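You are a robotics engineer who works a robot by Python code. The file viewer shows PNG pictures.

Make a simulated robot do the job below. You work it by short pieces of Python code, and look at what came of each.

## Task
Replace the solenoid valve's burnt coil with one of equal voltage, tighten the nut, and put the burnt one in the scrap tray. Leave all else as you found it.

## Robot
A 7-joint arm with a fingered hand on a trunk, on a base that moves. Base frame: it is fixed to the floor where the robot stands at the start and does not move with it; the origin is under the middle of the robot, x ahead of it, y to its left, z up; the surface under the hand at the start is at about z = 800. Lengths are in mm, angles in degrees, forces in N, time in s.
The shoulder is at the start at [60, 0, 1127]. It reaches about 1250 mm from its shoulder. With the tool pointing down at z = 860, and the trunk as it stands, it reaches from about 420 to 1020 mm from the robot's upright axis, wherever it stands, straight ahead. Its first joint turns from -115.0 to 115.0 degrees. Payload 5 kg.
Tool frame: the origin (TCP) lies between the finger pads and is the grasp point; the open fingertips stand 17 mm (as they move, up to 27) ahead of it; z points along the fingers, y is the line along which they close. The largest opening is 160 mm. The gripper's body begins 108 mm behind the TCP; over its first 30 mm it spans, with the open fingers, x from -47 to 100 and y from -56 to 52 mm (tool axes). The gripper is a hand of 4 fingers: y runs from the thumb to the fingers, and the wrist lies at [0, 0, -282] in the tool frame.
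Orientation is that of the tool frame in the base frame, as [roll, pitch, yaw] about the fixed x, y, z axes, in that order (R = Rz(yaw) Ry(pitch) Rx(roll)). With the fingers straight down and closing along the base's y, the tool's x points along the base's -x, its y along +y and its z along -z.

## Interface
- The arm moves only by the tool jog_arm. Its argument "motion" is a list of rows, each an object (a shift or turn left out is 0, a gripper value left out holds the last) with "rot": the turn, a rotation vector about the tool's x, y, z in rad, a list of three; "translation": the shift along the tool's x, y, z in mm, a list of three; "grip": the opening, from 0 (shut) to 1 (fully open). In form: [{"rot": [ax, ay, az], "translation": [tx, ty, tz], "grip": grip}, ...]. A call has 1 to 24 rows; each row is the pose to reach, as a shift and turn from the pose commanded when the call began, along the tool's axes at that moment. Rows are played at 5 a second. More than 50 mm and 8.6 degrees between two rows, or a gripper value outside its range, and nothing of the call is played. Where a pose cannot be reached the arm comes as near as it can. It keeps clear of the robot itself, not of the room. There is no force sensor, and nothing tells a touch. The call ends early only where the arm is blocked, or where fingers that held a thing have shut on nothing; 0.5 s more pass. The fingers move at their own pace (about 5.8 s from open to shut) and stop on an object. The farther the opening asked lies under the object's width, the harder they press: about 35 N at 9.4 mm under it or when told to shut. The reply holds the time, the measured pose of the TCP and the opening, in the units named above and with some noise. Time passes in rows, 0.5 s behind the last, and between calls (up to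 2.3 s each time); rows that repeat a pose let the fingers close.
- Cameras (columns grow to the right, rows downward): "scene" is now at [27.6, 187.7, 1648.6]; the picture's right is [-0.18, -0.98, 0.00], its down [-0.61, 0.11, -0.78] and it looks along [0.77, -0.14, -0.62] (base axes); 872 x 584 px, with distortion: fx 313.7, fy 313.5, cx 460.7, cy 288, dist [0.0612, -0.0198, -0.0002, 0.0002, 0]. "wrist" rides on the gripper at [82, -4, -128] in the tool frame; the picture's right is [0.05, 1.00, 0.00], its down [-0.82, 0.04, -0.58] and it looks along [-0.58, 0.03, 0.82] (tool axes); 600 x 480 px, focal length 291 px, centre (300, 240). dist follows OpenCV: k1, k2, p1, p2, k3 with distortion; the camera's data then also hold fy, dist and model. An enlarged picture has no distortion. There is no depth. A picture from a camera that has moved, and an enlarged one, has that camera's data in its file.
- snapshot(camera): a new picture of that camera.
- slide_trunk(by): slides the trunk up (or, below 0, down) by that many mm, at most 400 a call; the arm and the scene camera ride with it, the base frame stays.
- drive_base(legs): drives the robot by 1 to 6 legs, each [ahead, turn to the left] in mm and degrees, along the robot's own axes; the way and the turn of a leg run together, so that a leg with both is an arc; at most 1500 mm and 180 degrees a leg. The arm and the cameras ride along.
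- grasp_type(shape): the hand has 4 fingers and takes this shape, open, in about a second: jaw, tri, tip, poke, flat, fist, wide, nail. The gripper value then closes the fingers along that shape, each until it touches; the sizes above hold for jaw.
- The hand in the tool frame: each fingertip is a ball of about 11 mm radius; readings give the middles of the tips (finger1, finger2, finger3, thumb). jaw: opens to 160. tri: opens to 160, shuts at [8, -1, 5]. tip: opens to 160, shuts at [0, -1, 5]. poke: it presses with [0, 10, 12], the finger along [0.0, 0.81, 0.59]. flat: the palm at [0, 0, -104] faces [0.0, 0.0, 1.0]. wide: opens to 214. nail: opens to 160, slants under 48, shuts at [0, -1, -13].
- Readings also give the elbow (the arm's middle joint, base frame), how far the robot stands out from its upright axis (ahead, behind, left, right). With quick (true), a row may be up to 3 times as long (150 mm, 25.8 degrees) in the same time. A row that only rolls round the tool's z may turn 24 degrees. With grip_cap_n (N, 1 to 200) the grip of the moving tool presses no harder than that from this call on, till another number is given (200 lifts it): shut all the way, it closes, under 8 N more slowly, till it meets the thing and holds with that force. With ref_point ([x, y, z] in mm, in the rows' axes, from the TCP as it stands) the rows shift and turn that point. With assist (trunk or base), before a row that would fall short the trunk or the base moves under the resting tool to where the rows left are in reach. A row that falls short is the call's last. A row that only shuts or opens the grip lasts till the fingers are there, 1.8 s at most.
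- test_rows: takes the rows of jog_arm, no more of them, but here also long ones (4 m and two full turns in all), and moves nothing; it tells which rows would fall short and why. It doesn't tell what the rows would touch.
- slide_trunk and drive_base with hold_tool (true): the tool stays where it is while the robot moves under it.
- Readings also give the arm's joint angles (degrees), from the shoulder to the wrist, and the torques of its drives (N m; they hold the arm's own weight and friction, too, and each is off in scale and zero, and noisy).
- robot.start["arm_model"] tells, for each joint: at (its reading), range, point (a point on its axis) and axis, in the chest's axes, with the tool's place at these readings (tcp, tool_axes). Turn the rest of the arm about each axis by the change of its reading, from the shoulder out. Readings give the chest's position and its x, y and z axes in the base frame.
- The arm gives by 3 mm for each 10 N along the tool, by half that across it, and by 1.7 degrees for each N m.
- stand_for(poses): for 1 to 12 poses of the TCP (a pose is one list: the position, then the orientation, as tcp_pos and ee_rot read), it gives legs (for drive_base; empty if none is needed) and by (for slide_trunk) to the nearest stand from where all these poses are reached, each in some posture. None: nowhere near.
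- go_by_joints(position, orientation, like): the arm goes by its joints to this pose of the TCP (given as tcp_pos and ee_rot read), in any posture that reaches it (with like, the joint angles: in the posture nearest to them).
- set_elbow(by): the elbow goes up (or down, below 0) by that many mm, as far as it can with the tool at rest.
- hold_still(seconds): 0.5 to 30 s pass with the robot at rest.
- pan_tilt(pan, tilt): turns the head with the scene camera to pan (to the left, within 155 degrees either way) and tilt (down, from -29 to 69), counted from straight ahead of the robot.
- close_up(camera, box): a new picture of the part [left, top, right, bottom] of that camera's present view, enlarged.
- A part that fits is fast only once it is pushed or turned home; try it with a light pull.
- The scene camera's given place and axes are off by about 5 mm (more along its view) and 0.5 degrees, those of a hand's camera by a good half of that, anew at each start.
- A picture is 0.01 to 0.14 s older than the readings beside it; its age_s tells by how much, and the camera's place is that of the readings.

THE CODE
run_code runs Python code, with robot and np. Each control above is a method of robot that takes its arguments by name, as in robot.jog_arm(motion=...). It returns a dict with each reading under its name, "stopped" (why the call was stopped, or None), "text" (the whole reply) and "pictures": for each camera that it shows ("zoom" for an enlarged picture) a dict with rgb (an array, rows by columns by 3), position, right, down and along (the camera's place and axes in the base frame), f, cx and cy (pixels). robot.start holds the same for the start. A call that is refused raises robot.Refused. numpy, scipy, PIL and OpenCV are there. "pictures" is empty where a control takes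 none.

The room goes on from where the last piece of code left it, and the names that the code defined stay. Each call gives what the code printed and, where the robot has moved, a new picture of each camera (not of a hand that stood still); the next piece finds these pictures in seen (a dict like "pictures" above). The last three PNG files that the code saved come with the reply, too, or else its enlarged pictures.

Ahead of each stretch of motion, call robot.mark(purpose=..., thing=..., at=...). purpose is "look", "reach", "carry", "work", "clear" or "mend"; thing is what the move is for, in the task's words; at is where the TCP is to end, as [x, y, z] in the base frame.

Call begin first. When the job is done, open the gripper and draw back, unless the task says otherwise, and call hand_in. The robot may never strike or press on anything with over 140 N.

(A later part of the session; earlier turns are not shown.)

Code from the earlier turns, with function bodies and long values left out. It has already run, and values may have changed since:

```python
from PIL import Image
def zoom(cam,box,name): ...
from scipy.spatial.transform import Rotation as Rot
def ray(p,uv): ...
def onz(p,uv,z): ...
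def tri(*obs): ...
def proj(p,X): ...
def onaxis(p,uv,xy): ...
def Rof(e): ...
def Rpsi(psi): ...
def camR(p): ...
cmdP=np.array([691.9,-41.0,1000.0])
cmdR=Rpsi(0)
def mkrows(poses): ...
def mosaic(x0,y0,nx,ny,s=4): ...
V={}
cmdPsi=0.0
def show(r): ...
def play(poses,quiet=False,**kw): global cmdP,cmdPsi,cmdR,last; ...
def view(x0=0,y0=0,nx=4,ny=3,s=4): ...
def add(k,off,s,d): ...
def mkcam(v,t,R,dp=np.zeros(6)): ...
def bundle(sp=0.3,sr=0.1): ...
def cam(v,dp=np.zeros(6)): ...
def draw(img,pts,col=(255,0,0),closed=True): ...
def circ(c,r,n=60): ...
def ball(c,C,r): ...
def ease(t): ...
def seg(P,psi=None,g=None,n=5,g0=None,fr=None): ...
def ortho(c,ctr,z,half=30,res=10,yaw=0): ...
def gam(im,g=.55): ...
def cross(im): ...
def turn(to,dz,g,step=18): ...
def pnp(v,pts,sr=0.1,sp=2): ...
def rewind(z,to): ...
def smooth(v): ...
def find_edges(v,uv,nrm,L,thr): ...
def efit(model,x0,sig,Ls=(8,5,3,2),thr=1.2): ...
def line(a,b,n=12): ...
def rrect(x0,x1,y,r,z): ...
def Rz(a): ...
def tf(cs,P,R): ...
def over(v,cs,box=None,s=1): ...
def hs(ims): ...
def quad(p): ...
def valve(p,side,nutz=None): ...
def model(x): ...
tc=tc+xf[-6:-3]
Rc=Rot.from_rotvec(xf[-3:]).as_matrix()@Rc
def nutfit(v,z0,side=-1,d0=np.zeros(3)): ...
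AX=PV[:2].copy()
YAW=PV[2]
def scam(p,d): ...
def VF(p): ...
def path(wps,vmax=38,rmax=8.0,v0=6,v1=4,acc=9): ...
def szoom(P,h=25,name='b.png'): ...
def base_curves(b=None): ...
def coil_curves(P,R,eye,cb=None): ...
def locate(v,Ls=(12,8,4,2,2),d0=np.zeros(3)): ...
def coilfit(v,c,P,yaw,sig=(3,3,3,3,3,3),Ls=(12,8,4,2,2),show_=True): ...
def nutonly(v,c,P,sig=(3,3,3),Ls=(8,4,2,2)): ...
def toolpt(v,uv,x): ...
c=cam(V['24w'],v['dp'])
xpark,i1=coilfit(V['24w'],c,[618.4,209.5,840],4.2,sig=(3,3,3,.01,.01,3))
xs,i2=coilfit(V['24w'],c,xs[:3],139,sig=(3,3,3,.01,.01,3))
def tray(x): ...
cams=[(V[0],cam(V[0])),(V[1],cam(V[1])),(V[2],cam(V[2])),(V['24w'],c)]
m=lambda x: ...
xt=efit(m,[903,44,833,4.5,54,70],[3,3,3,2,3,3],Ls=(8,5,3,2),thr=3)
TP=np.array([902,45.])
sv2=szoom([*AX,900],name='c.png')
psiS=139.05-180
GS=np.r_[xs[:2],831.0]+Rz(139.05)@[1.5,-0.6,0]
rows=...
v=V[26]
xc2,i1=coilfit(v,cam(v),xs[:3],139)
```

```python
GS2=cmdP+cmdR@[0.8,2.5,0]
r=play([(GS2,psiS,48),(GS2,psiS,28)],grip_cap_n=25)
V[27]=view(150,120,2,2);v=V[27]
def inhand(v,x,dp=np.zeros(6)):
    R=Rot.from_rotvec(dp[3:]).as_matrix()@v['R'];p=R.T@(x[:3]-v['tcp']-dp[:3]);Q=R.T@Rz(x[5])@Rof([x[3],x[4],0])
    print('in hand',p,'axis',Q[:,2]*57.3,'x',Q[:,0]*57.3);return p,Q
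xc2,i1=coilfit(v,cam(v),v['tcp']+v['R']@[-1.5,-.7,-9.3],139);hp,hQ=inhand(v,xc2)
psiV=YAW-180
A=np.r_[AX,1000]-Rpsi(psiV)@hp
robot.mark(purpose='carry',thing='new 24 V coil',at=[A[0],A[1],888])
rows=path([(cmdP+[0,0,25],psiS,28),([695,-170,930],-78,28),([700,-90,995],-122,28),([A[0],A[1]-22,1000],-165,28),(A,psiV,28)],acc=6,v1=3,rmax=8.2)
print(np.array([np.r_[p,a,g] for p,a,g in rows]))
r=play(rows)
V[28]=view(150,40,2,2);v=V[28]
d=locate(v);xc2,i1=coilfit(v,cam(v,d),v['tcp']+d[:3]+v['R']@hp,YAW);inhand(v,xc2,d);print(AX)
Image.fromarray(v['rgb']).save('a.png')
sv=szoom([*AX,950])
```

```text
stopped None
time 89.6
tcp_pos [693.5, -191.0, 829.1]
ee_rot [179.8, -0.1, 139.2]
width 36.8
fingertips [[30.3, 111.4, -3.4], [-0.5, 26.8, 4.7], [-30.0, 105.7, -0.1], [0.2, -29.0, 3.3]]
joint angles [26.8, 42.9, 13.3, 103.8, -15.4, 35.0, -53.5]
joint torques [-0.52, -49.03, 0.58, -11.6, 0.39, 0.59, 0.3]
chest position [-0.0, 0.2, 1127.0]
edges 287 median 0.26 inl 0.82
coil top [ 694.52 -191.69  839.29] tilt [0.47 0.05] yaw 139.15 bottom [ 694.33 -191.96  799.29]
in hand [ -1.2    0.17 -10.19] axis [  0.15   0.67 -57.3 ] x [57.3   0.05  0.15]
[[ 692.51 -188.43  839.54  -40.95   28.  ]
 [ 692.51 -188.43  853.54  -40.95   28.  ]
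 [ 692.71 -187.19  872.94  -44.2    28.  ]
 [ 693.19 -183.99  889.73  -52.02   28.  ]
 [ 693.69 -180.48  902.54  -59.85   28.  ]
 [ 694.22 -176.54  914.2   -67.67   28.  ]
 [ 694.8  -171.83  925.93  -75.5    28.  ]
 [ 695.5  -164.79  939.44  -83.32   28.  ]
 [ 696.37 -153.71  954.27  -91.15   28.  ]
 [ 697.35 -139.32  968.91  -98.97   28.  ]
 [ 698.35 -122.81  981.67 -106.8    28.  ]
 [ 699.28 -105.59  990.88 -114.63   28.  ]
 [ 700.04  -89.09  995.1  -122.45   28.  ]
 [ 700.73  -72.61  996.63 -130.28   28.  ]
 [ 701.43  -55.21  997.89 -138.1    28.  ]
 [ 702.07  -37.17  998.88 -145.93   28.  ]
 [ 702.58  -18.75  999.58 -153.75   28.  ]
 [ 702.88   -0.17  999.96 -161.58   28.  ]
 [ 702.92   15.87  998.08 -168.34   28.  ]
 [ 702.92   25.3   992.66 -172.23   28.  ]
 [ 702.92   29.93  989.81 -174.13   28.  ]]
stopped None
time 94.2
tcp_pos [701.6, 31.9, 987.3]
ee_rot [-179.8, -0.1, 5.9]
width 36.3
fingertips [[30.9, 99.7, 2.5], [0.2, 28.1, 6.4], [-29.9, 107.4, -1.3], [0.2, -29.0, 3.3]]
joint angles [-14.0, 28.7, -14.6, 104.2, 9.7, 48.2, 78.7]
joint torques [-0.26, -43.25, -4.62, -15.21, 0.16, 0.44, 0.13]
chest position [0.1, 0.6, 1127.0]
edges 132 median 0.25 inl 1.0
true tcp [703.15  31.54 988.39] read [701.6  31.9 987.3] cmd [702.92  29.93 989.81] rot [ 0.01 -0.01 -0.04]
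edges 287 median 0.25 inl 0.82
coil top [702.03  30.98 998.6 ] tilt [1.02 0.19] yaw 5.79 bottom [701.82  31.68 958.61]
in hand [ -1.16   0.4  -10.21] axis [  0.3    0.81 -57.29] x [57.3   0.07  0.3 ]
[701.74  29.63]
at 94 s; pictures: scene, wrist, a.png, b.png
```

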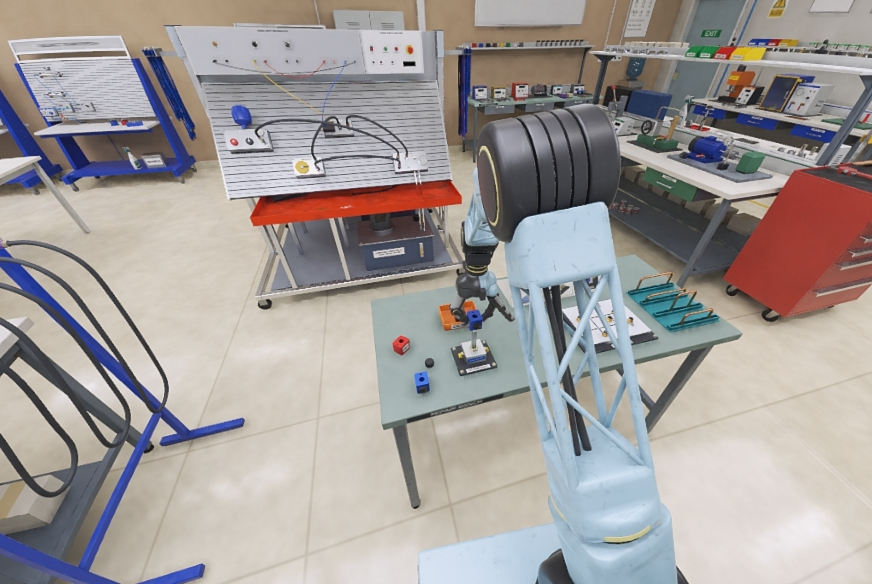

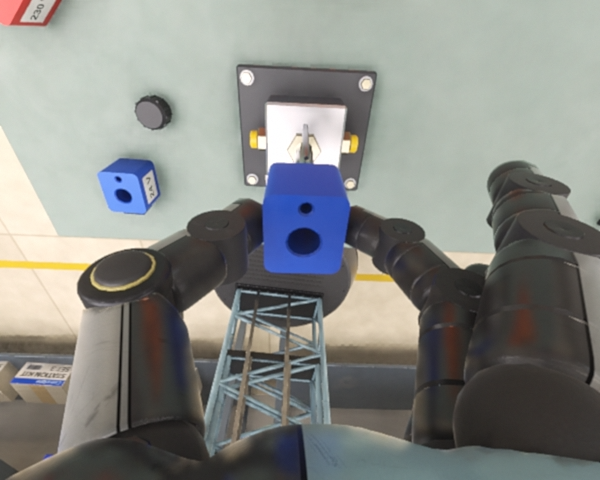

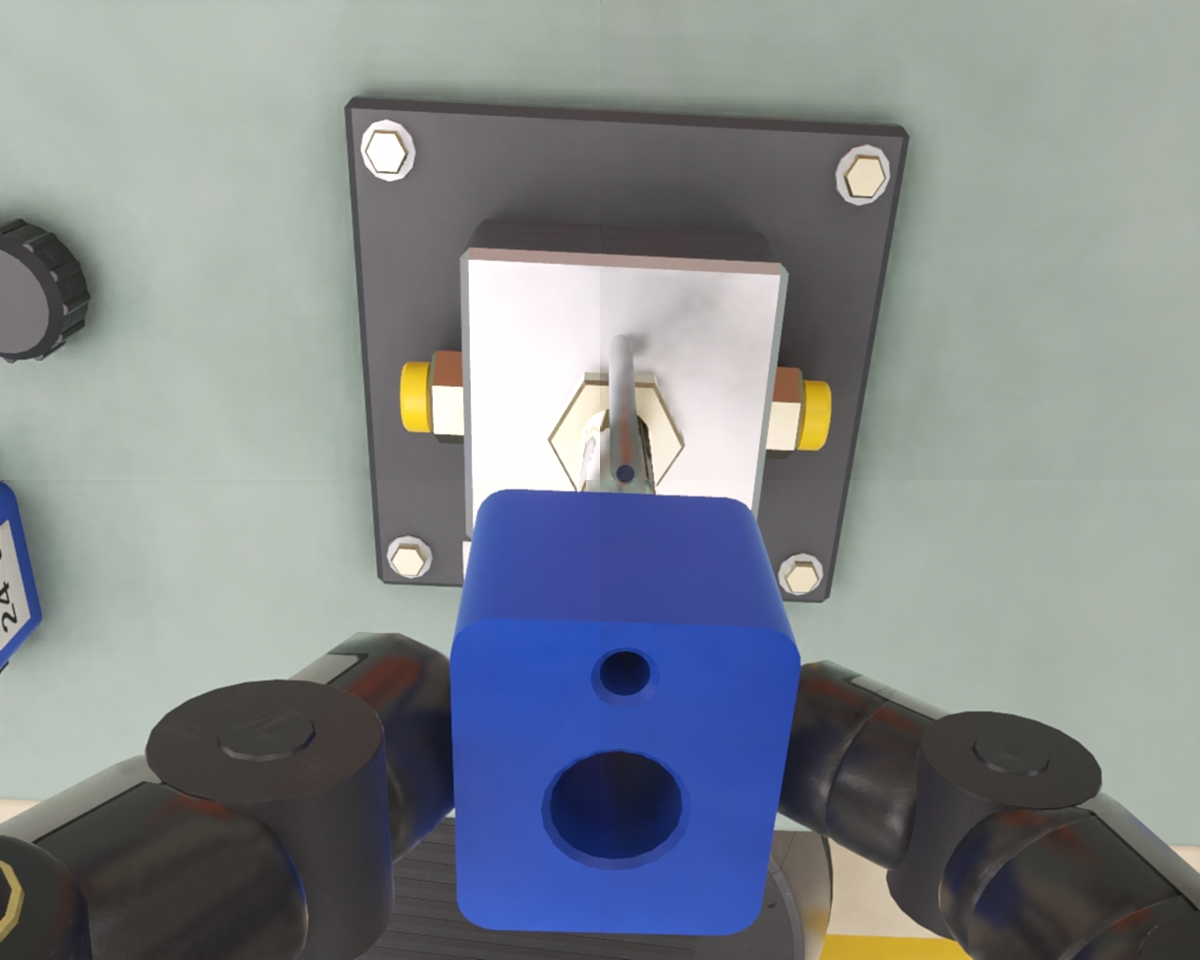

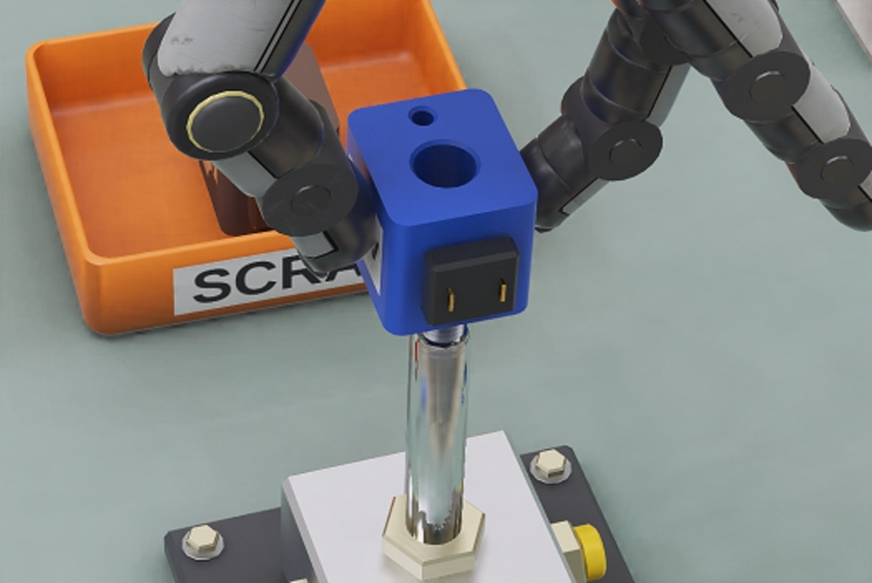

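```python
c=cam(v,d)
print('pin top',onz(c,(625.5,473.5),929),VF([19,0,929]))
xq,i1=coilfit(sv,sv,xc2[:3],YAW,sig=(2,2,.5,1,1,1),Ls=(8,4,2,2))
print('stud top by scene',onz(sv2,(443,174.5),947.7))
# body top face, fitted from earlier views
def body(b): return tf(quad([(-b[0],-b[1],b[2]),(b[0],-b[1],b[2]),(b[0],b[1],b[2]),(-b[0],b[1],b[2])]),np.r_[AX,0],Rz(YAW))
for k,uvs in ((24,[(461,272),(766,287)]),(23,[(398,426),(853,449)]),(28,[(468,260),(781,275)])):
    print([Rz(-YAW)@(onz(cam(V[k],V[k]['dp']),uv,851.5)-np.r_[AX,0]) for uv in uvs])
Image.fromarray(i1).save('a.png')
```

```text
pin top [720.33  31.74 929.  ] [720.64  31.57 929.  ]
edges 324 median 0.25 inl 0.98
coil top [701.45  30.35 998.47] tilt [1.17 0.11] yaw 6.11 bottom [701.28  31.15 958.48]
stud top by scene [700.39  29.42 947.7 ]
[array([-27.34, -32.97, 851.5 ]), array([-27.52,  32.8 , 851.5 ])]
[array([-27.79, -32.49, 851.5 ]), array([-27.72,  32.35, 851.5 ])]
[array([ 35.27,  33.07, 851.5 ]), array([ 35.4, -32.8, 851.5])]
at 94 s; pictures: a.png
```

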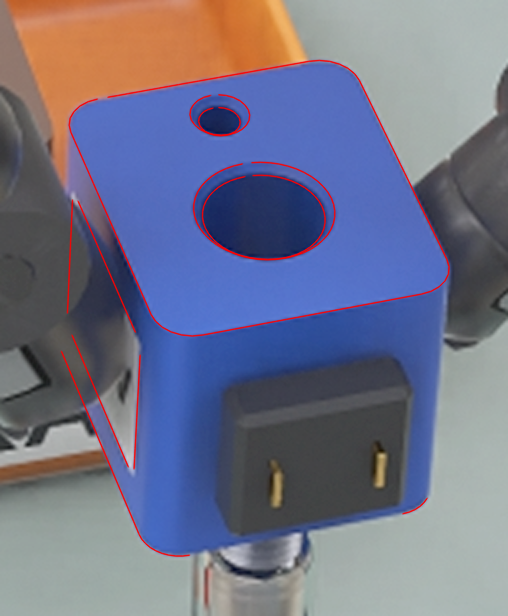

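```python
TILT=np.eye(3)
def Rpsi(psi): return TILT@Rof([180,0,180+psi])
TILT=Rz(YAW)@Rof([-1.0,-.15,0])@Rz(-YAW)
B=cmdP+[-0.15,-1.35,0]
r=play([(B+[0,0,-dz],psiV,28) for dz in (2,6,11,16,19)])
V[29]=view(150,40,2,2);v=V[29]
d=locate(v);xc2,i1=coilfit(v,cam(v,d),v['tcp']+d[:3]+v['R']@hp,YAW);inhand(v,xc2,d);print(AX)
sv=szoom([*AX,950]);xq,i1=coilfit(sv,sv,xc2[:3],YAW,sig=(2,2,.5,1,1,1),Ls=(8,4,2,2))
```

```text
stopped None
time 95.6
tcp_pos [702.6, 28.1, 970.2]
ee_rot [179.2, -0.4, 6.0]
width 36.3
fingertips [[30.9, 99.7, 2.5], [0.2, 28.1, 6.4], [-29.9, 107.4, -1.3], [0.2, -29.0, 3.3]]
joint angles [-14.5, 29.8, -14.9, 105.2, 9.2, 45.8, 79.1]
joint torques [-0.77, -41.39, -4.2, -13.85, 0.31, 0.61, 0.17]
chest position [-0.1, 0.5, 1127.0]
edges 122 median 0.24 inl 1.0
true tcp [701.65  27.85 970.84] read [702.6  28.1 970.2] cmd [702.77  28.58 970.81] rot [-0.01  0.02 -0.06]
edges 286 median 0.26 inl 0.82
coil top [700.46  27.46 981.05] tilt [-0.04 -0.09] yaw 5.87 bottom [700.53  27.43 941.06]
in hand [ -1.16   0.41 -10.22] axis [  0.29   0.76 -57.29] x [57.3   0.06  0.29]
[701.74  29.63]
edges 326 median 0.25 inl 0.98
coil top [700.02  26.98 980.94] tilt [ 0.09 -0.11] yaw 6.18 bottom [700.09  27.05 940.94]
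at 96 s; pictures: scene, wrist, b.png
```

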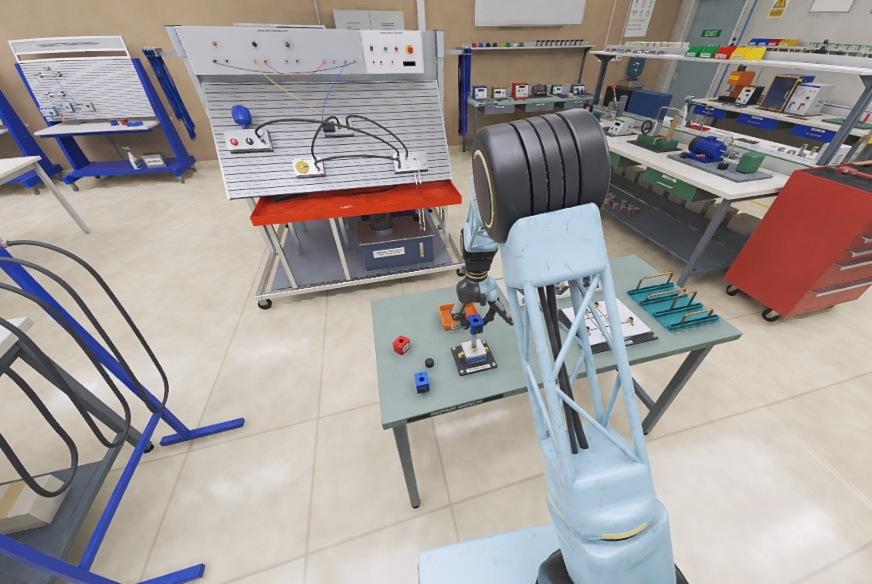

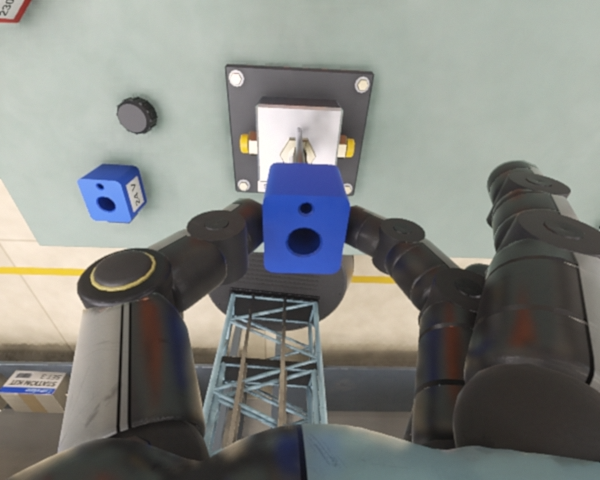

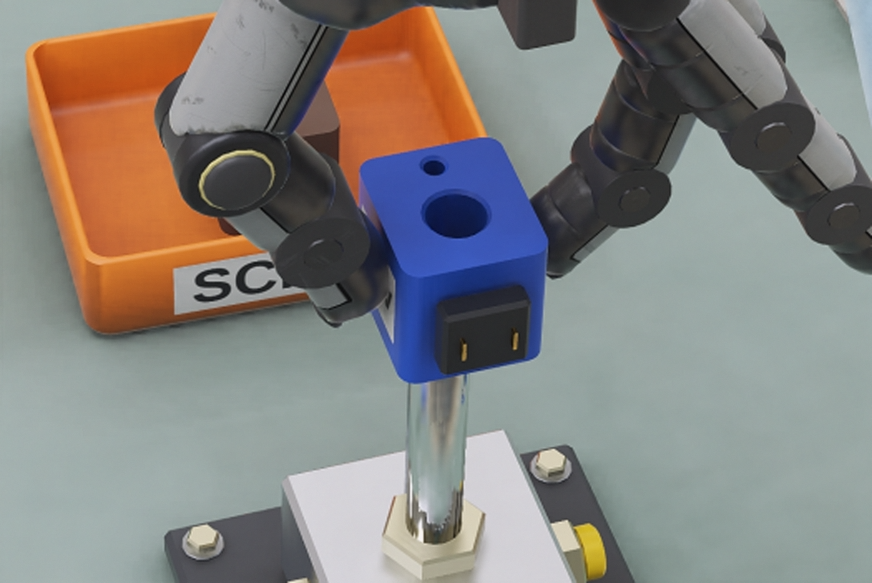

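```python
def check(k,yaw=None,z=950):
    V[k]=view(150,40,2,2);v=V[k]
    d=locate(v);x,i1=coilfit(v,cam(v,d),v['tcp']+d[:3]+v['R']@hp,YAW if yaw is None else yaw);inhand(v,x,d)
    szoom([*AX,z]);return x
B=cmdP+[0.8,1.9,0]
r=play([(B+[0,0,-dz],psiV,28) for dz in (1,4,7,9)])
xc2=check(30)
```

```text
stopped None
time 96.7
tcp_pos [701.8, 28.9, 961.1]
ee_rot [179.2, -0.3, 6.0]
width 36.0
fingertips [[30.9, 99.7, 2.5], [0.2, 28.1, 6.4], [-29.9, 107.4, -1.3], [0.2, -29.0, 3.3]]
joint angles [-14.5, 30.6, -14.7, 105.2, 9.5, 45.1, 79.1]
joint torques [-0.26, -43.49, -5.44, -14.48, 0.22, 0.23, 0.21]
chest position [-0.0, 0.5, 1127.0]
edges 126 median 0.24 inl 0.98
true tcp [703.53  29.91 961.46] read [701.8  28.9 961.1] cmd [703.57  30.48 961.81] rot [ 0.    0.   -0.06]
edges 286 median 0.26 inl 0.8
coil top [702.57  29.52 971.66] tilt [0.13 0.98] yaw 5.86 bottom [701.87  29.54 931.66]
in hand [ -0.95   0.43 -10.2 ] axis [  1.28   0.93 -57.28] x [57.29  0.06  1.28]
at 97 s; pictures: scene, wrist, b.png
```

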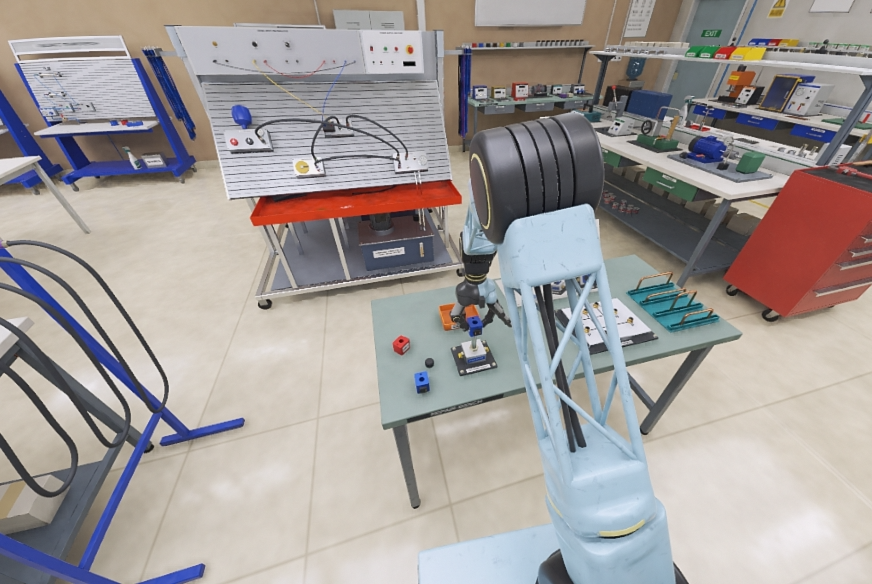

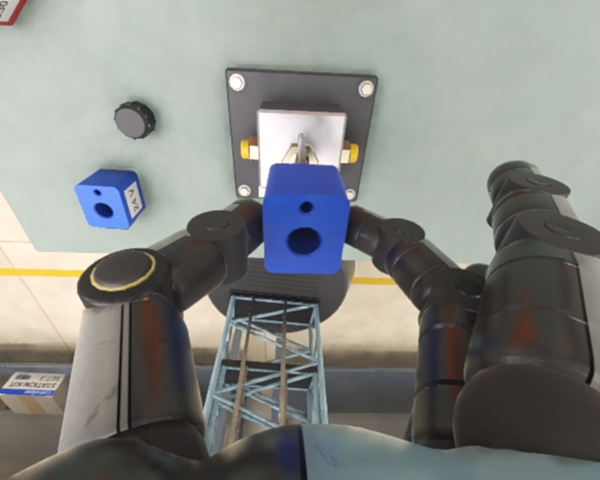

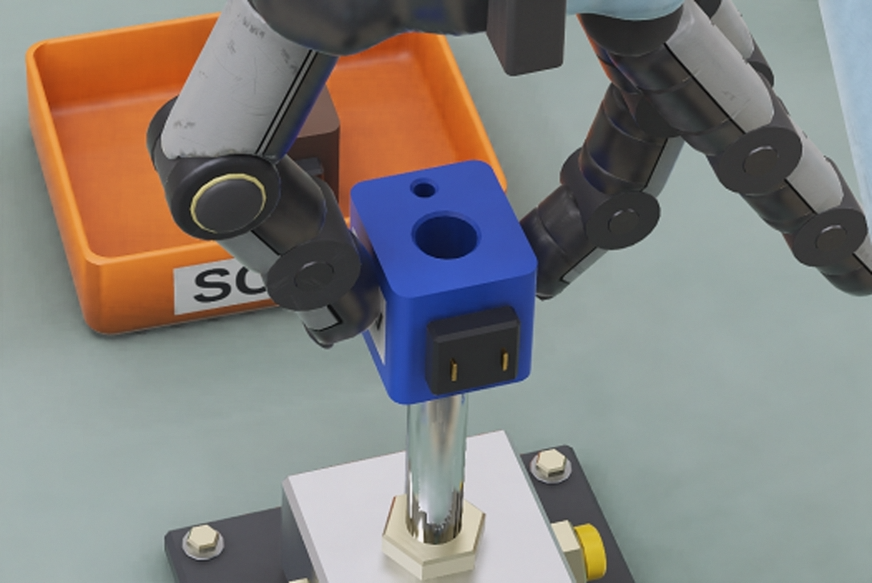

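```python
B=cmdP+[-0.6,-0.1,0]
r=play([(B+[0,0,-dz],psiV,28) for dz in (2,5,9,14)])
xc2=check(31)
```

```text
stopped None
time 98.0
tcp_pos [703.1, 31.7, 949.5]
ee_rot [179.2, -0.3, 5.9]
width 36.0
fingertips [[30.9, 99.7, 2.5], [0.2, 28.1, 6.4], [-29.9, 107.4, -1.3], [0.2, -29.0, 3.3]]
joint angles [-14.3, 31.7, -14.5, 105.4, 9.8, 43.9, 78.8]
joint torques [-0.68, -43.26, -5.61, -15.39, 0.27, -0.34, 0.19]
chest position [-0.3, 0.4, 1127.0]
edges 121 median 0.25 inl 0.99
true tcp [703.36  29.97 948.1 ] read [703.1  31.7 949.5] cmd [702.97  30.38 947.81] rot [0.02 0.02 0.01]
edges 286 median 0.26 inl 0.82
coil top [702.33  29.57 958.29] tilt [0.09 0.92] yaw 5.84 bottom [701.69  29.57 918.3 ]
in hand [ -1.02   0.43 -10.19] axis [  1.2    0.87 -57.28] x [57.29  0.06  1.2 ]
at 98 s; pictures: scene, wrist, b.png
```

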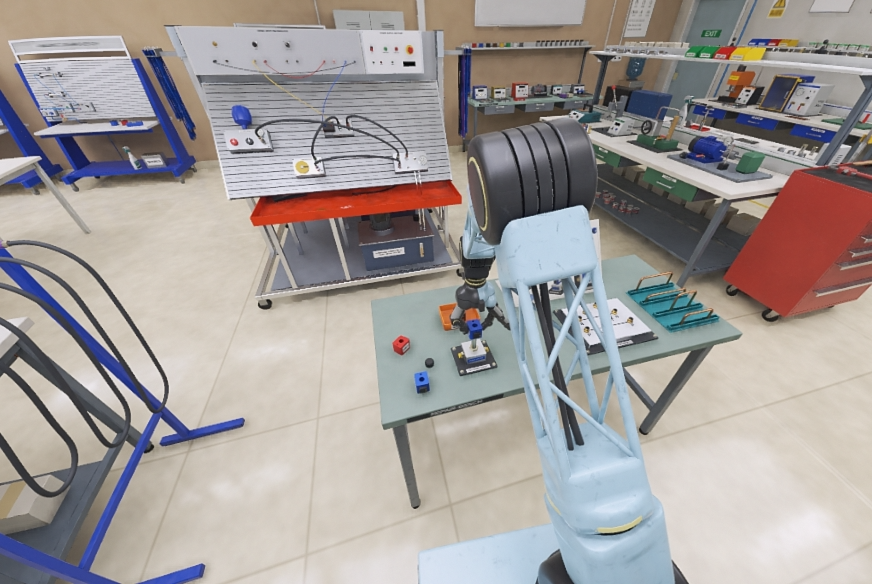

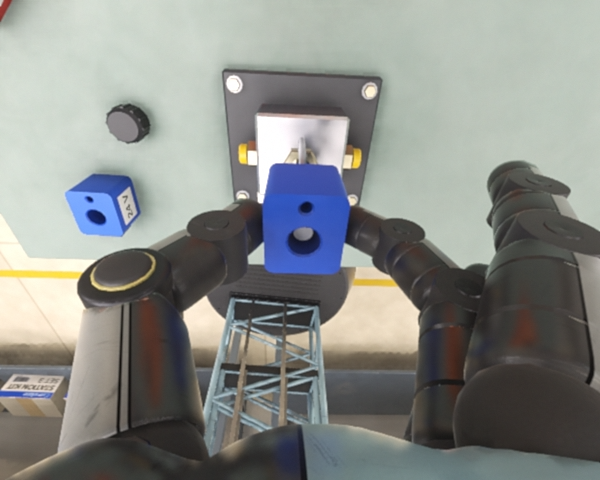

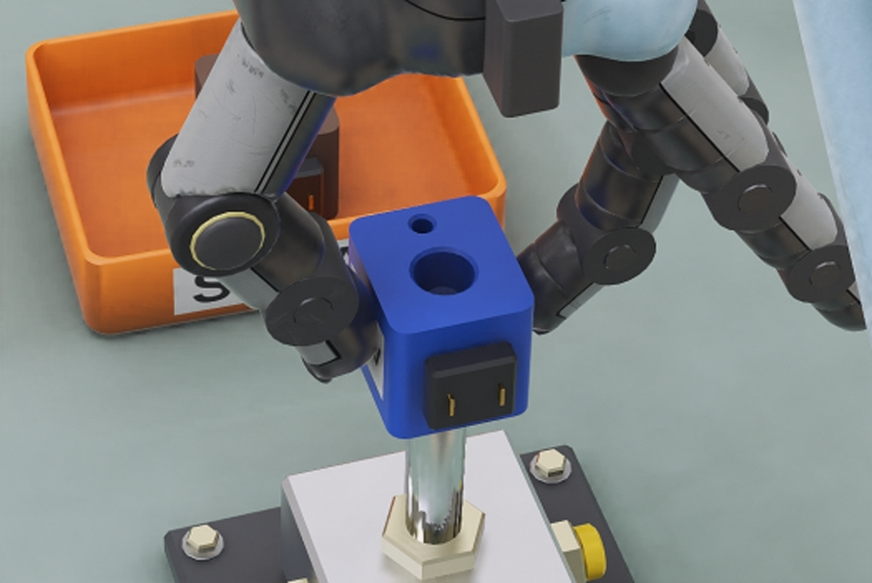

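```python
B=cmdP+[-0.6,-0.2,0]
r=play(path([([B[0],B[1],938],psiV,28),([B[0],B[1],885.8],psiV,28)],vmax=13,v0=3,acc=3,v1=2))
xc2=check(32,z=900)
```

```text
stopped None
time 99.9
tcp_pos [701.2, 31.2, 886.9]
ee_rot [179.2, -0.4, 6.0]
width 35.9
fingertips [[30.9, 99.7, 2.5], [0.5, 27.2, 5.4], [-29.9, 107.4, -1.3], [0.2, -29.0, 3.3]]
joint angles [-13.2, 36.4, -13.2, 106.7, 11.5, 37.9, 77.4]
joint torques [0.64, -43.89, -6.76, -12.23, -0.05, 0.31, 0.21]
chest position [-0.1, 0.6, 1127.0]
edges 83 median 0.31 inl 0.76
true tcp [702.96  29.53 887.63] read [701.2  31.2 886.9] cmd [702.37  30.18 885.8 ] rot [ 0.   -0.01 -0.1 ]
edges 250 median 0.27 inl 0.93
coil top [701.66  29.39 897.53] tilt [-0.12 -0.12] yaw 5.82 bottom [701.75  29.32 857.53]
in hand [-1.23  0.14 -9.91] axis [  0.29   0.68 -57.3 ] x [57.3   0.08  0.29]
at 100 s; pictures: scene, wrist, b.png
```

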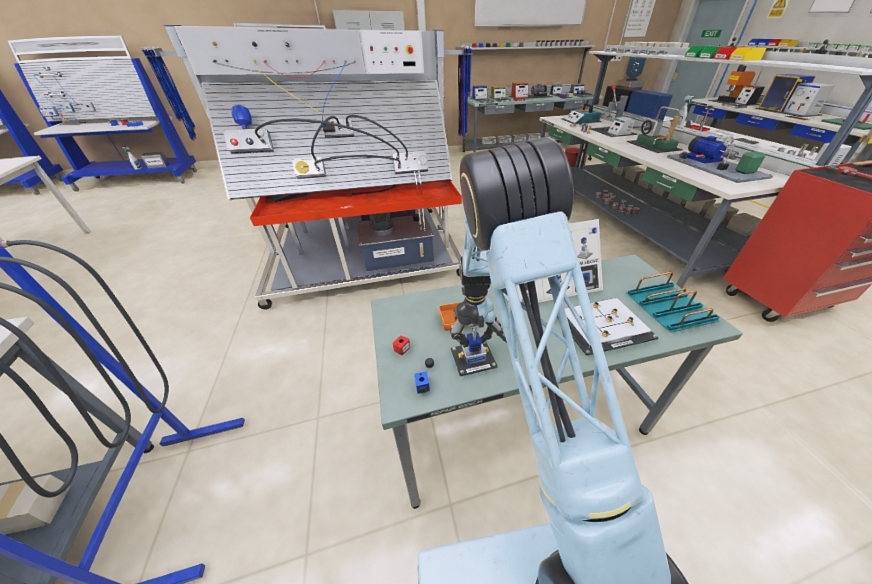

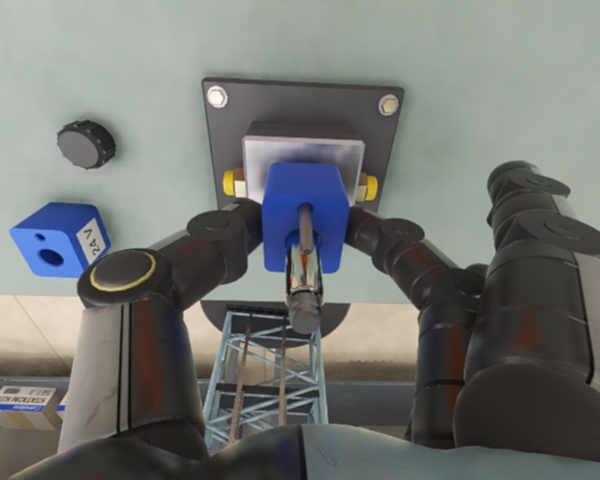

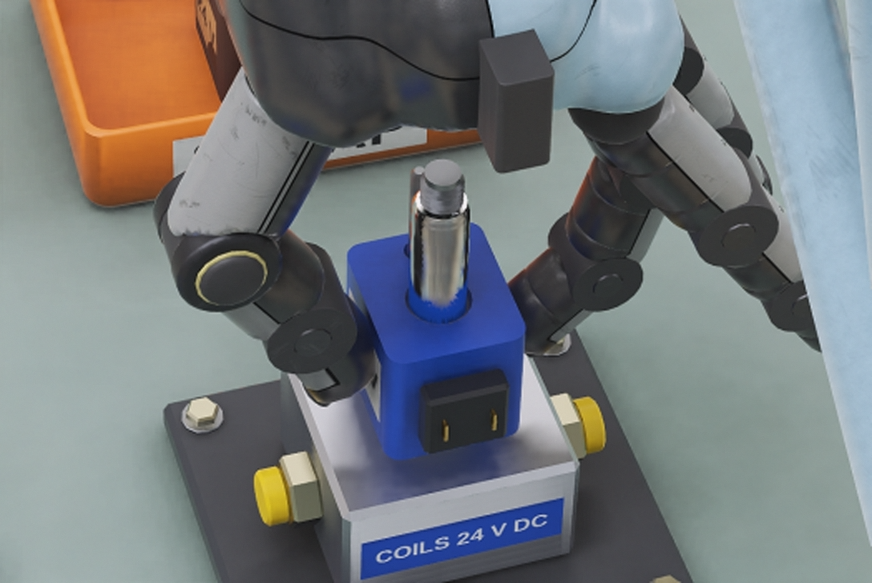

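```python
robot.mark(purpose='clear',thing='new 24 V coil',at=[*AX.tolist(),975])
r=play([(cmdP+[0,0,1.5],cmdPsi,56)],quiet=True)
TILT=np.eye(3)
psiP=4.1
GP=np.r_[xpark[:2],831.0]+Rz(psiP)@[1.0,0.5,0]
robot.mark(purpose='reach',thing='upper (good) coil',at=GP.tolist())
rows=path([([702.3,29.8,922],psiV,64),([702,30,972],-160,66),([690,62,990],-128,66),([645,160,975],-58,66),([*GP[:2],900],-6,64),([*GP[:2],865],psiP,62),(GP,psiP,54)],acc=9,v1=3,rmax=8.4)
print(np.array([np.r_[p,a,g] for p,a,g in rows]),len(rows))
r=play(rows[:24],quiet=True)
V[33]=view(150,120,2,2);v=V[33]
xc2,i1=coilfit(v,cam(v),xpark[:3],psiP,Ls=(16,10,6,3,2));print(v['tcp'],v['cmdP'])
sv=szoom([*AX,900])
```

```text
[[ 702.36   30.01  897.67 -174.13   64.  ]
 [ 702.31   29.81  916.72 -174.13   64.  ]
 [ 702.23   29.83  944.46 -171.06   64.74]
 [ 702.07   29.95  967.25 -162.82   65.9 ]
 [ 700.86   33.01  977.74 -154.57   66.  ]
 [ 697.94   41.01  983.54 -146.32   66.  ]
 [ 694.54   50.22  987.63 -138.07   66.  ]
 [ 690.85   59.87  989.89 -129.83   66.  ]
 [ 686.78   69.78  989.88 -121.58   66.  ]
 [ 682.09   80.66  989.35 -113.33   66.  ]
 [ 676.85   92.39  988.39 -105.08   66.  ]
 [ 671.19  104.72  987.    -96.83   66.  ]
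 [ 665.28  117.36  985.17  -88.59   66.  ]
 [ 659.33  129.92  982.91  -80.34   66.  ]
 [ 653.59  141.96  980.27  -72.09   66.  ]
 [ 648.31  153.02  977.29  -63.84   66.  ]
 [ 643.71  162.72  973.87  -55.59   65.99]
 [ 639.18  172.28  967.78  -47.34   65.91]
 [ 634.59  181.89  958.89  -39.1    65.72]
 [ 630.14  191.18  947.66  -30.85   65.45]
 [ 626.05  199.69  934.29  -22.6    65.09]
 [ 622.69  206.66  918.71  -14.35   64.63]
 [ 621.    210.14  900.26   -6.1    64.01]
 [ 621.    210.14  877.99    2.14   62.98]
 [ 621.    210.14  853.65    4.1    60.27]
 [ 621.    210.14  837.99    4.1    56.19]
 [ 621.    210.14  831.      4.1    54.  ]] 27
edges 266 median 0.25 inl 0.88
coil top [618.57 208.18 839.8 ] tilt [-0.07 -0.12] yaw 4.14 bottom [618.65 208.13 799.8 ]
[620.3 209.1 879.3] [621.   210.14 877.99]
at 106 s; pictures: scene, wrist, b.png
```

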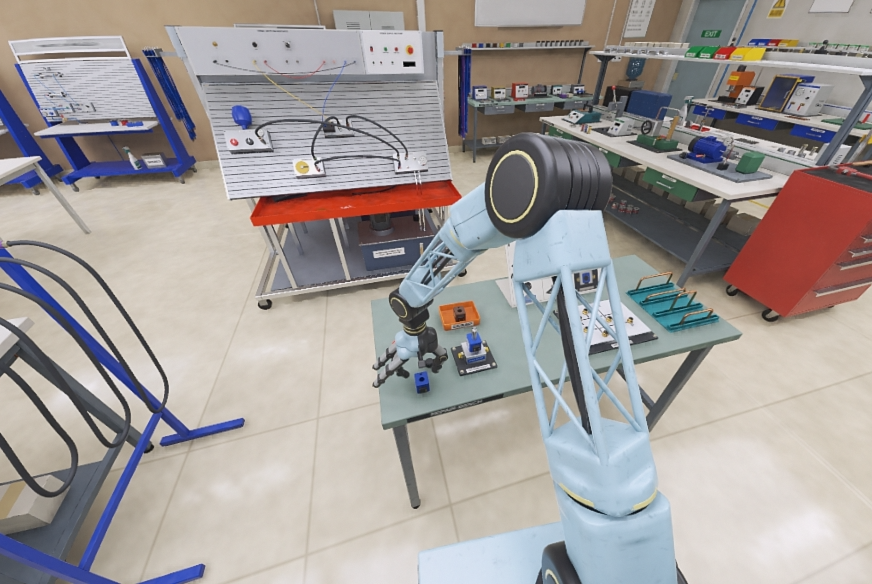

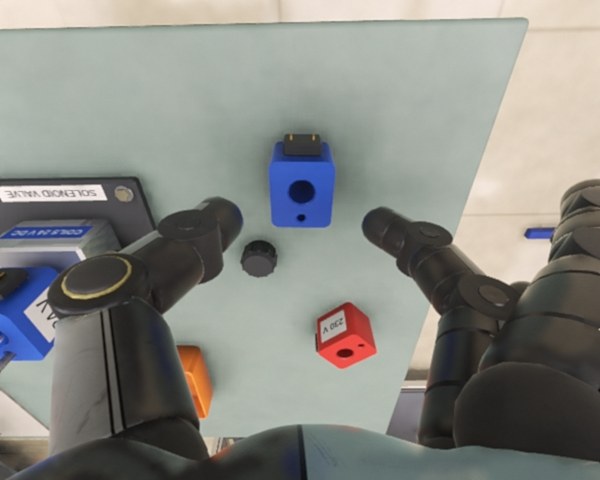

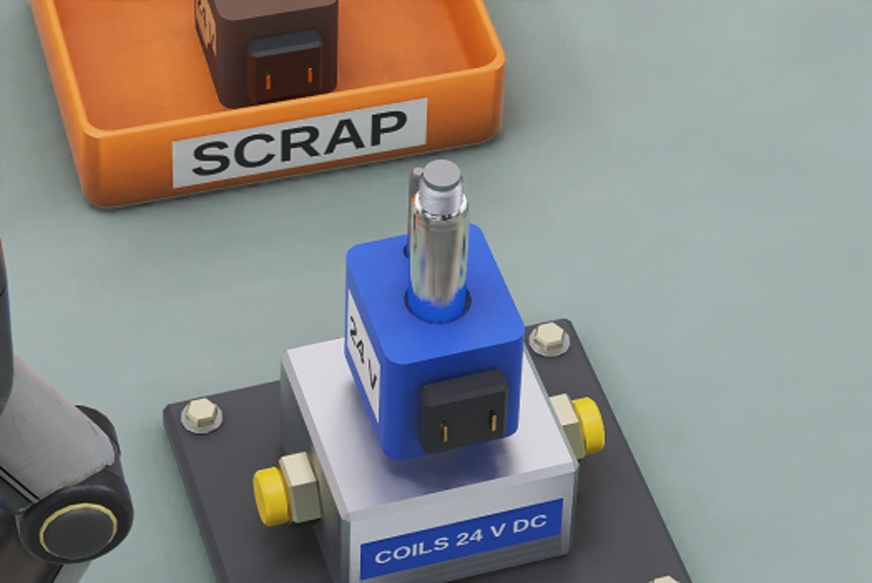

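```python
r=play(path([([*GP[:2],860],psiP,58),(GP,psiP,52)],acc=6,v1=3)+[(GP,psiP,28)],grip_cap_n=25)
V[34]=view(150,120,2,2);v=V[34]
xc2,i1=coilfit(v,cam(v),v['tcp']+v['R']@[1,-.5,-9],psiP,Ls=(16,10,6,3,2));hp,hQ=inhand(v,xc2)
assert 33<r['width']<41 and abs(hp[0])<4
A=np.r_[AX,995]-Rpsi(YAW)@hp+[-.2,.3,0]
robot.mark(purpose='carry',thing='upper (good) coil',at=[A[0],A[1],928])
rows=path([(cmdP+[0,0,35],psiP,28),([638,172,950],4.6,28),([680,78,992],5.4,28),([A[0]-3,A[1]+7,992],YAW,28),(A,YAW,28)],acc=6,v1=3)
r=play(rows)
xc2=check(35)
```

```text
stopped None
time 108.8
tcp_pos [620.4, 211.1, 829.8]
ee_rot [-179.8, 0.0, -176.0]
width 35.0
fingertips [[29.9, 112.8, -4.9], [0.0, 28.2, 6.1], [-29.5, 110.9, -3.9], [-0.6, -28.7, 4.5]]
joint angles [-3.3, 39.8, 21.7, 113.7, -27.3, 31.5, -49.8]
joint torques [-0.34, -43.67, 2.66, -11.13, 0.19, 0.56, 0.22]
chest position [-0.0, 0.5, 1127.0]
edges 266 median 0.29 inl 0.85
coil top [618.79 211.4  839.23] tilt [-0.35 -0.01] yaw 4.01 bottom [618.82 211.16 799.23]
in hand [ 1.58  0.38 -9.43] axis [  0.01   0.15 -57.3 ] x [-57.3    0.01  -0.01]
stopped None
time 112.1
tcp_pos [703.9, 30.4, 984.4]
ee_rot [179.9, -0.1, -174.4]
width 35.0
fingertips [[29.5, 94.3, 5.9], [0.0, 28.2, 6.1], [-29.5, 95.5, 4.0], [-0.6, -28.7, 4.5]]
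joint angles [20.0, 31.4, 29.7, 104.1, -19.5, 49.7, -76.8]
joint torques [-0.53, -41.99, 3.65, -13.73, 0.43, 0.65, 0.25]
chest position [0.1, 0.4, 1126.8]
edges 168 median 0.23 inl 1.0
true tcp [704.58  29.94 984.64] read [703.9  30.4 984.4] cmd [703.15  29.71 985.57] rot [ 0.01  0.   -0.02]
edges 267 median 0.49 inl 0.82
coil top [702.93  30.2  994.18] tilt [-0.08  0.01] yaw 5.63 bottom [702.93  30.14 954.18]
in hand [ 1.63  0.44 -9.54] axis [  0.09   0.18 -57.3 ] x [-57.3    0.05  -0.09]
at 112 s; pictures: scene, wrist, b.png
```

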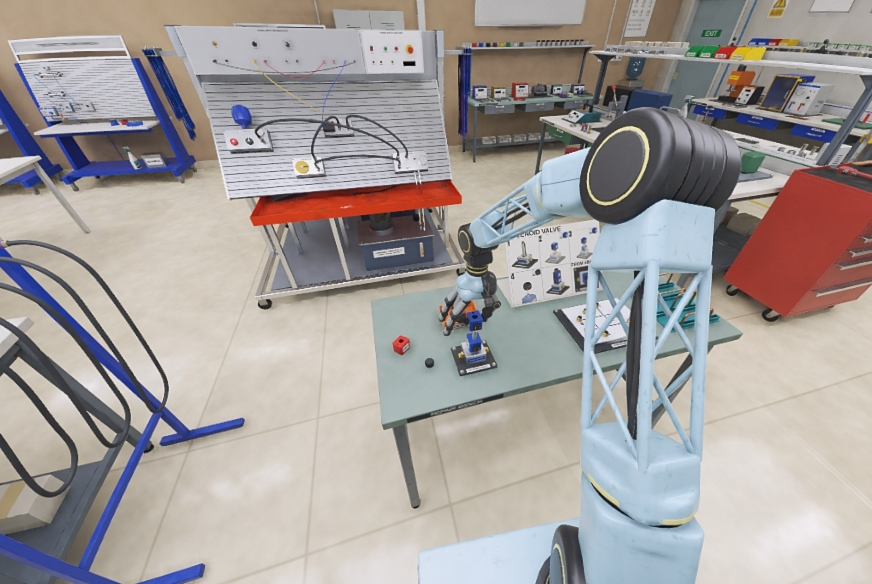

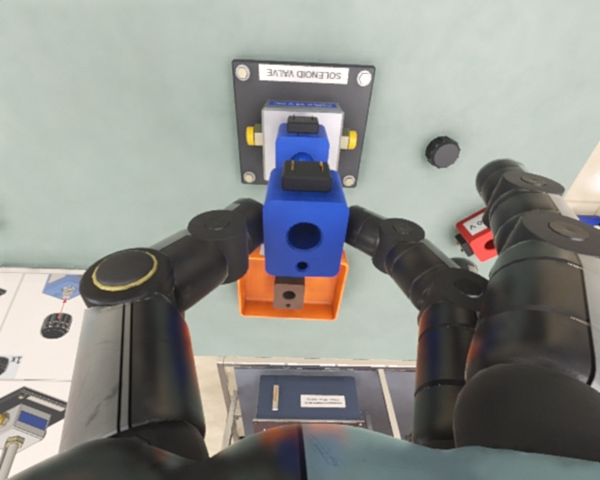

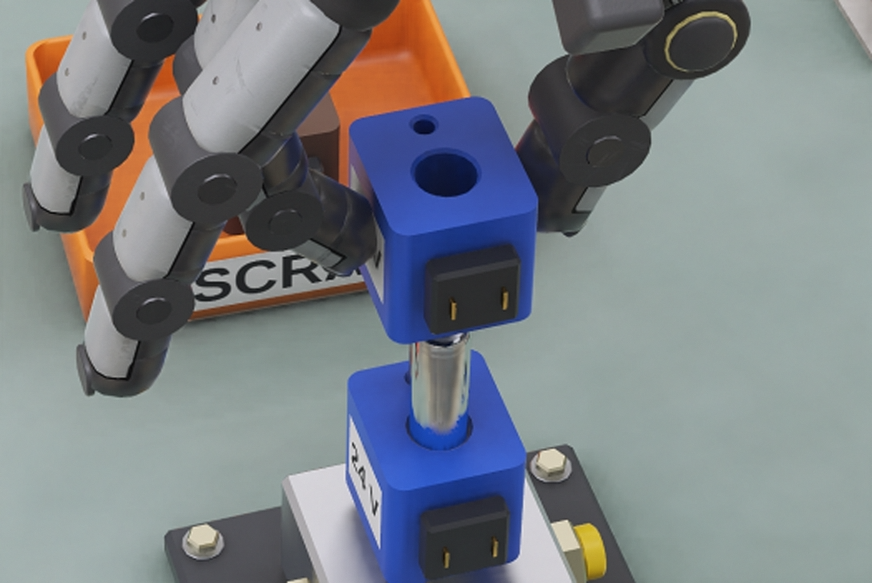

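```python
B=cmdP+[-0.6,-0.2,0]
r=play([(B+[0,0,-dz],YAW+.15,28) for dz in (3,8,13,17,20,23)])
xc2=check(36)
```

```text
stopped None
time 113.7
tcp_pos [701.6, 30.3, 964.4]
ee_rot [179.8, 0.0, -173.9]
width 35.0
fingertips [[29.5, 94.3, 5.9], [0.0, 28.2, 6.1], [-29.5, 95.5, 4.0], [-0.6, -28.7, 4.5]]
joint angles [19.5, 32.8, 29.0, 105.1, -20.6, 47.4, -76.5]
joint torques [-1.5, -41.81, 2.48, -13.88, 0.58, 0.87, 0.36]
chest position [-0.0, 0.4, 1126.8]
edges 168 median 0.24 inl 0.99
true tcp [702.36  29.45 963.  ] read [701.6  30.3 964.4] cmd [702.55  29.51 962.57] rot [-0.01  0.01 -0.  ]
edges 267 median 0.48 inl 0.83
coil top [700.5   29.67 972.5 ] tilt [-0.18 -1.05] yaw 6.16 bottom [701.24  29.62 932.5 ]
in hand [ 1.83  0.44 -9.5 ] axis [  1.06   0.37 -57.29] x [-57.29   0.07  -1.06]
at 114 s; pictures: scene, wrist, b.png
```

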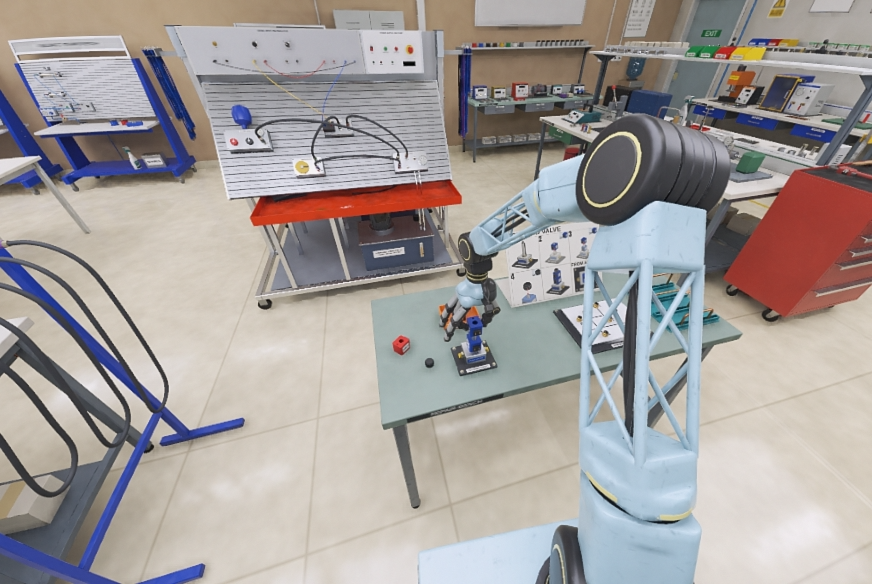

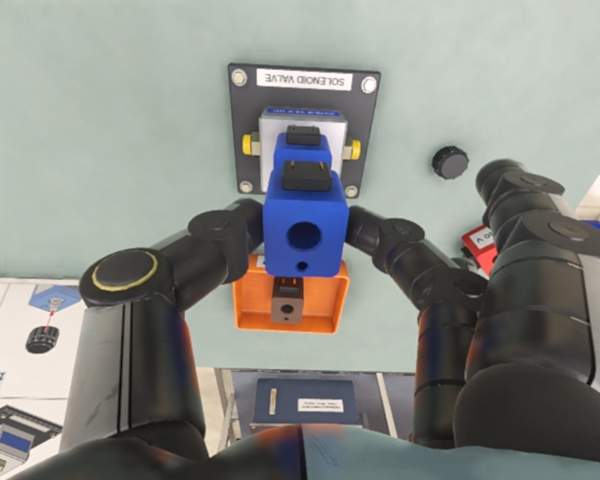

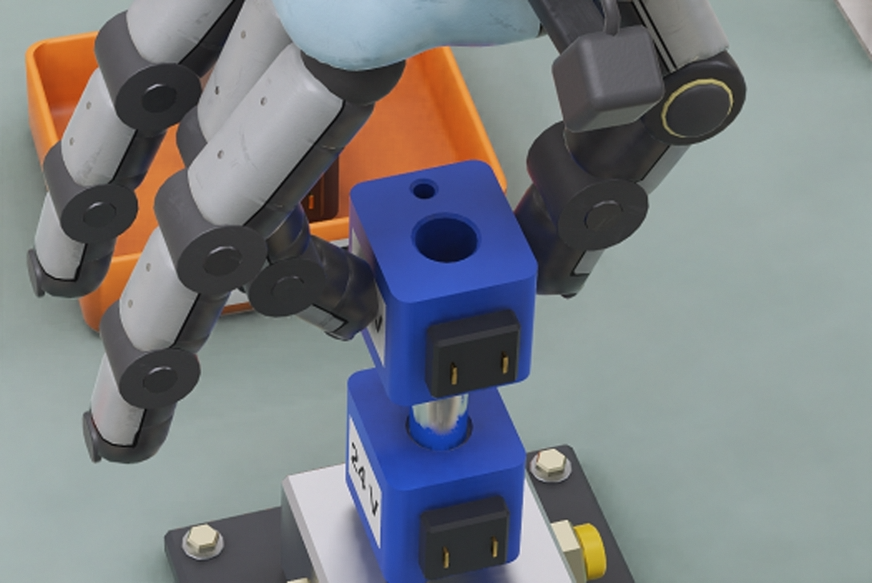

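```python
B=cmdP+[0.7,0.1,0]
r=play([(B+[0,0,-dz],YAW,28) for dz in (2,5,8,12)],quiet=True)
xc2=check(37)
assert xc2[2]<963 and abs(xc2[3:5]).max()<3
r=play(path([([B[0],B[1],926.3],YAW,28)],vmax=10,v0=4,acc=3,v1=2))
xc2=check(38,z=925)
V['38w']=view(375,120,1,1);c=cam(V['38w'],V[38]['dp'])
xn,i1=nutonly(V['38w'],c,np.array([700.7,180,820]),sig=(3,3,.5),Ls=(12,8,4,2,2))
Image.fromarray(i1).save('a.png')
```

```text
edges 168 median 0.24 inl 1.0
true tcp [702.69  29.66 950.7 ] read [703.3  30.5 949.7] cmd [703.25  29.61 950.57] rot [-0.01  0.01  0.01]
edges 267 median 0.27 inl 0.88
coil top [700.85  29.84 960.21] tilt [-0.22 -0.92] yaw 6.13 bottom [701.51  29.75 920.22]
in hand [ 1.81  0.4  -9.51] axis [  0.94   0.41 -57.29] x [-57.29   0.03  -0.94]
stopped None
time 116.0
tcp_pos [703.3, 29.3, 927.1]
ee_rot [179.8, -0.1, -173.9]
width 35.0
fingertips [[29.5, 94.3, 5.9], [0.0, 28.2, 6.1], [-29.5, 95.5, 4.0], [-0.6, -28.7, 4.5]]
joint angles [18.4, 35.5, 27.5, 105.7, -22.2, 44.3, -75.2]
joint torques [-1.68, -41.82, 3.0, -12.41, 0.24, 0.36, 0.36]
chest position [-0.1, 0.3, 1126.9]
edges 140 median 0.24 inl 0.97
true tcp [703.68  29.56 928.31] read [703.3  29.3 927.1] cmd [703.25  29.61 926.3 ] rot [ 0.01 -0.03 -0.03]
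edges 249 median 0.31 inl 0.88
coil top [701.87  29.74 938.06] tilt [0.13 0.1 ] yaw 6.09 bottom [701.79  29.82 898.06]
in hand [ 1.79  0.4  -9.74] axis [ -0.03   0.07 -57.3 ] x [-57.3    0.02   0.03]
edges 105 median 0.24 inl 0.91
nut top [701.29 179.5  820.18   0.    -0.  ]
at 116 s; pictures: scene, wrist, b.png, a.png
```

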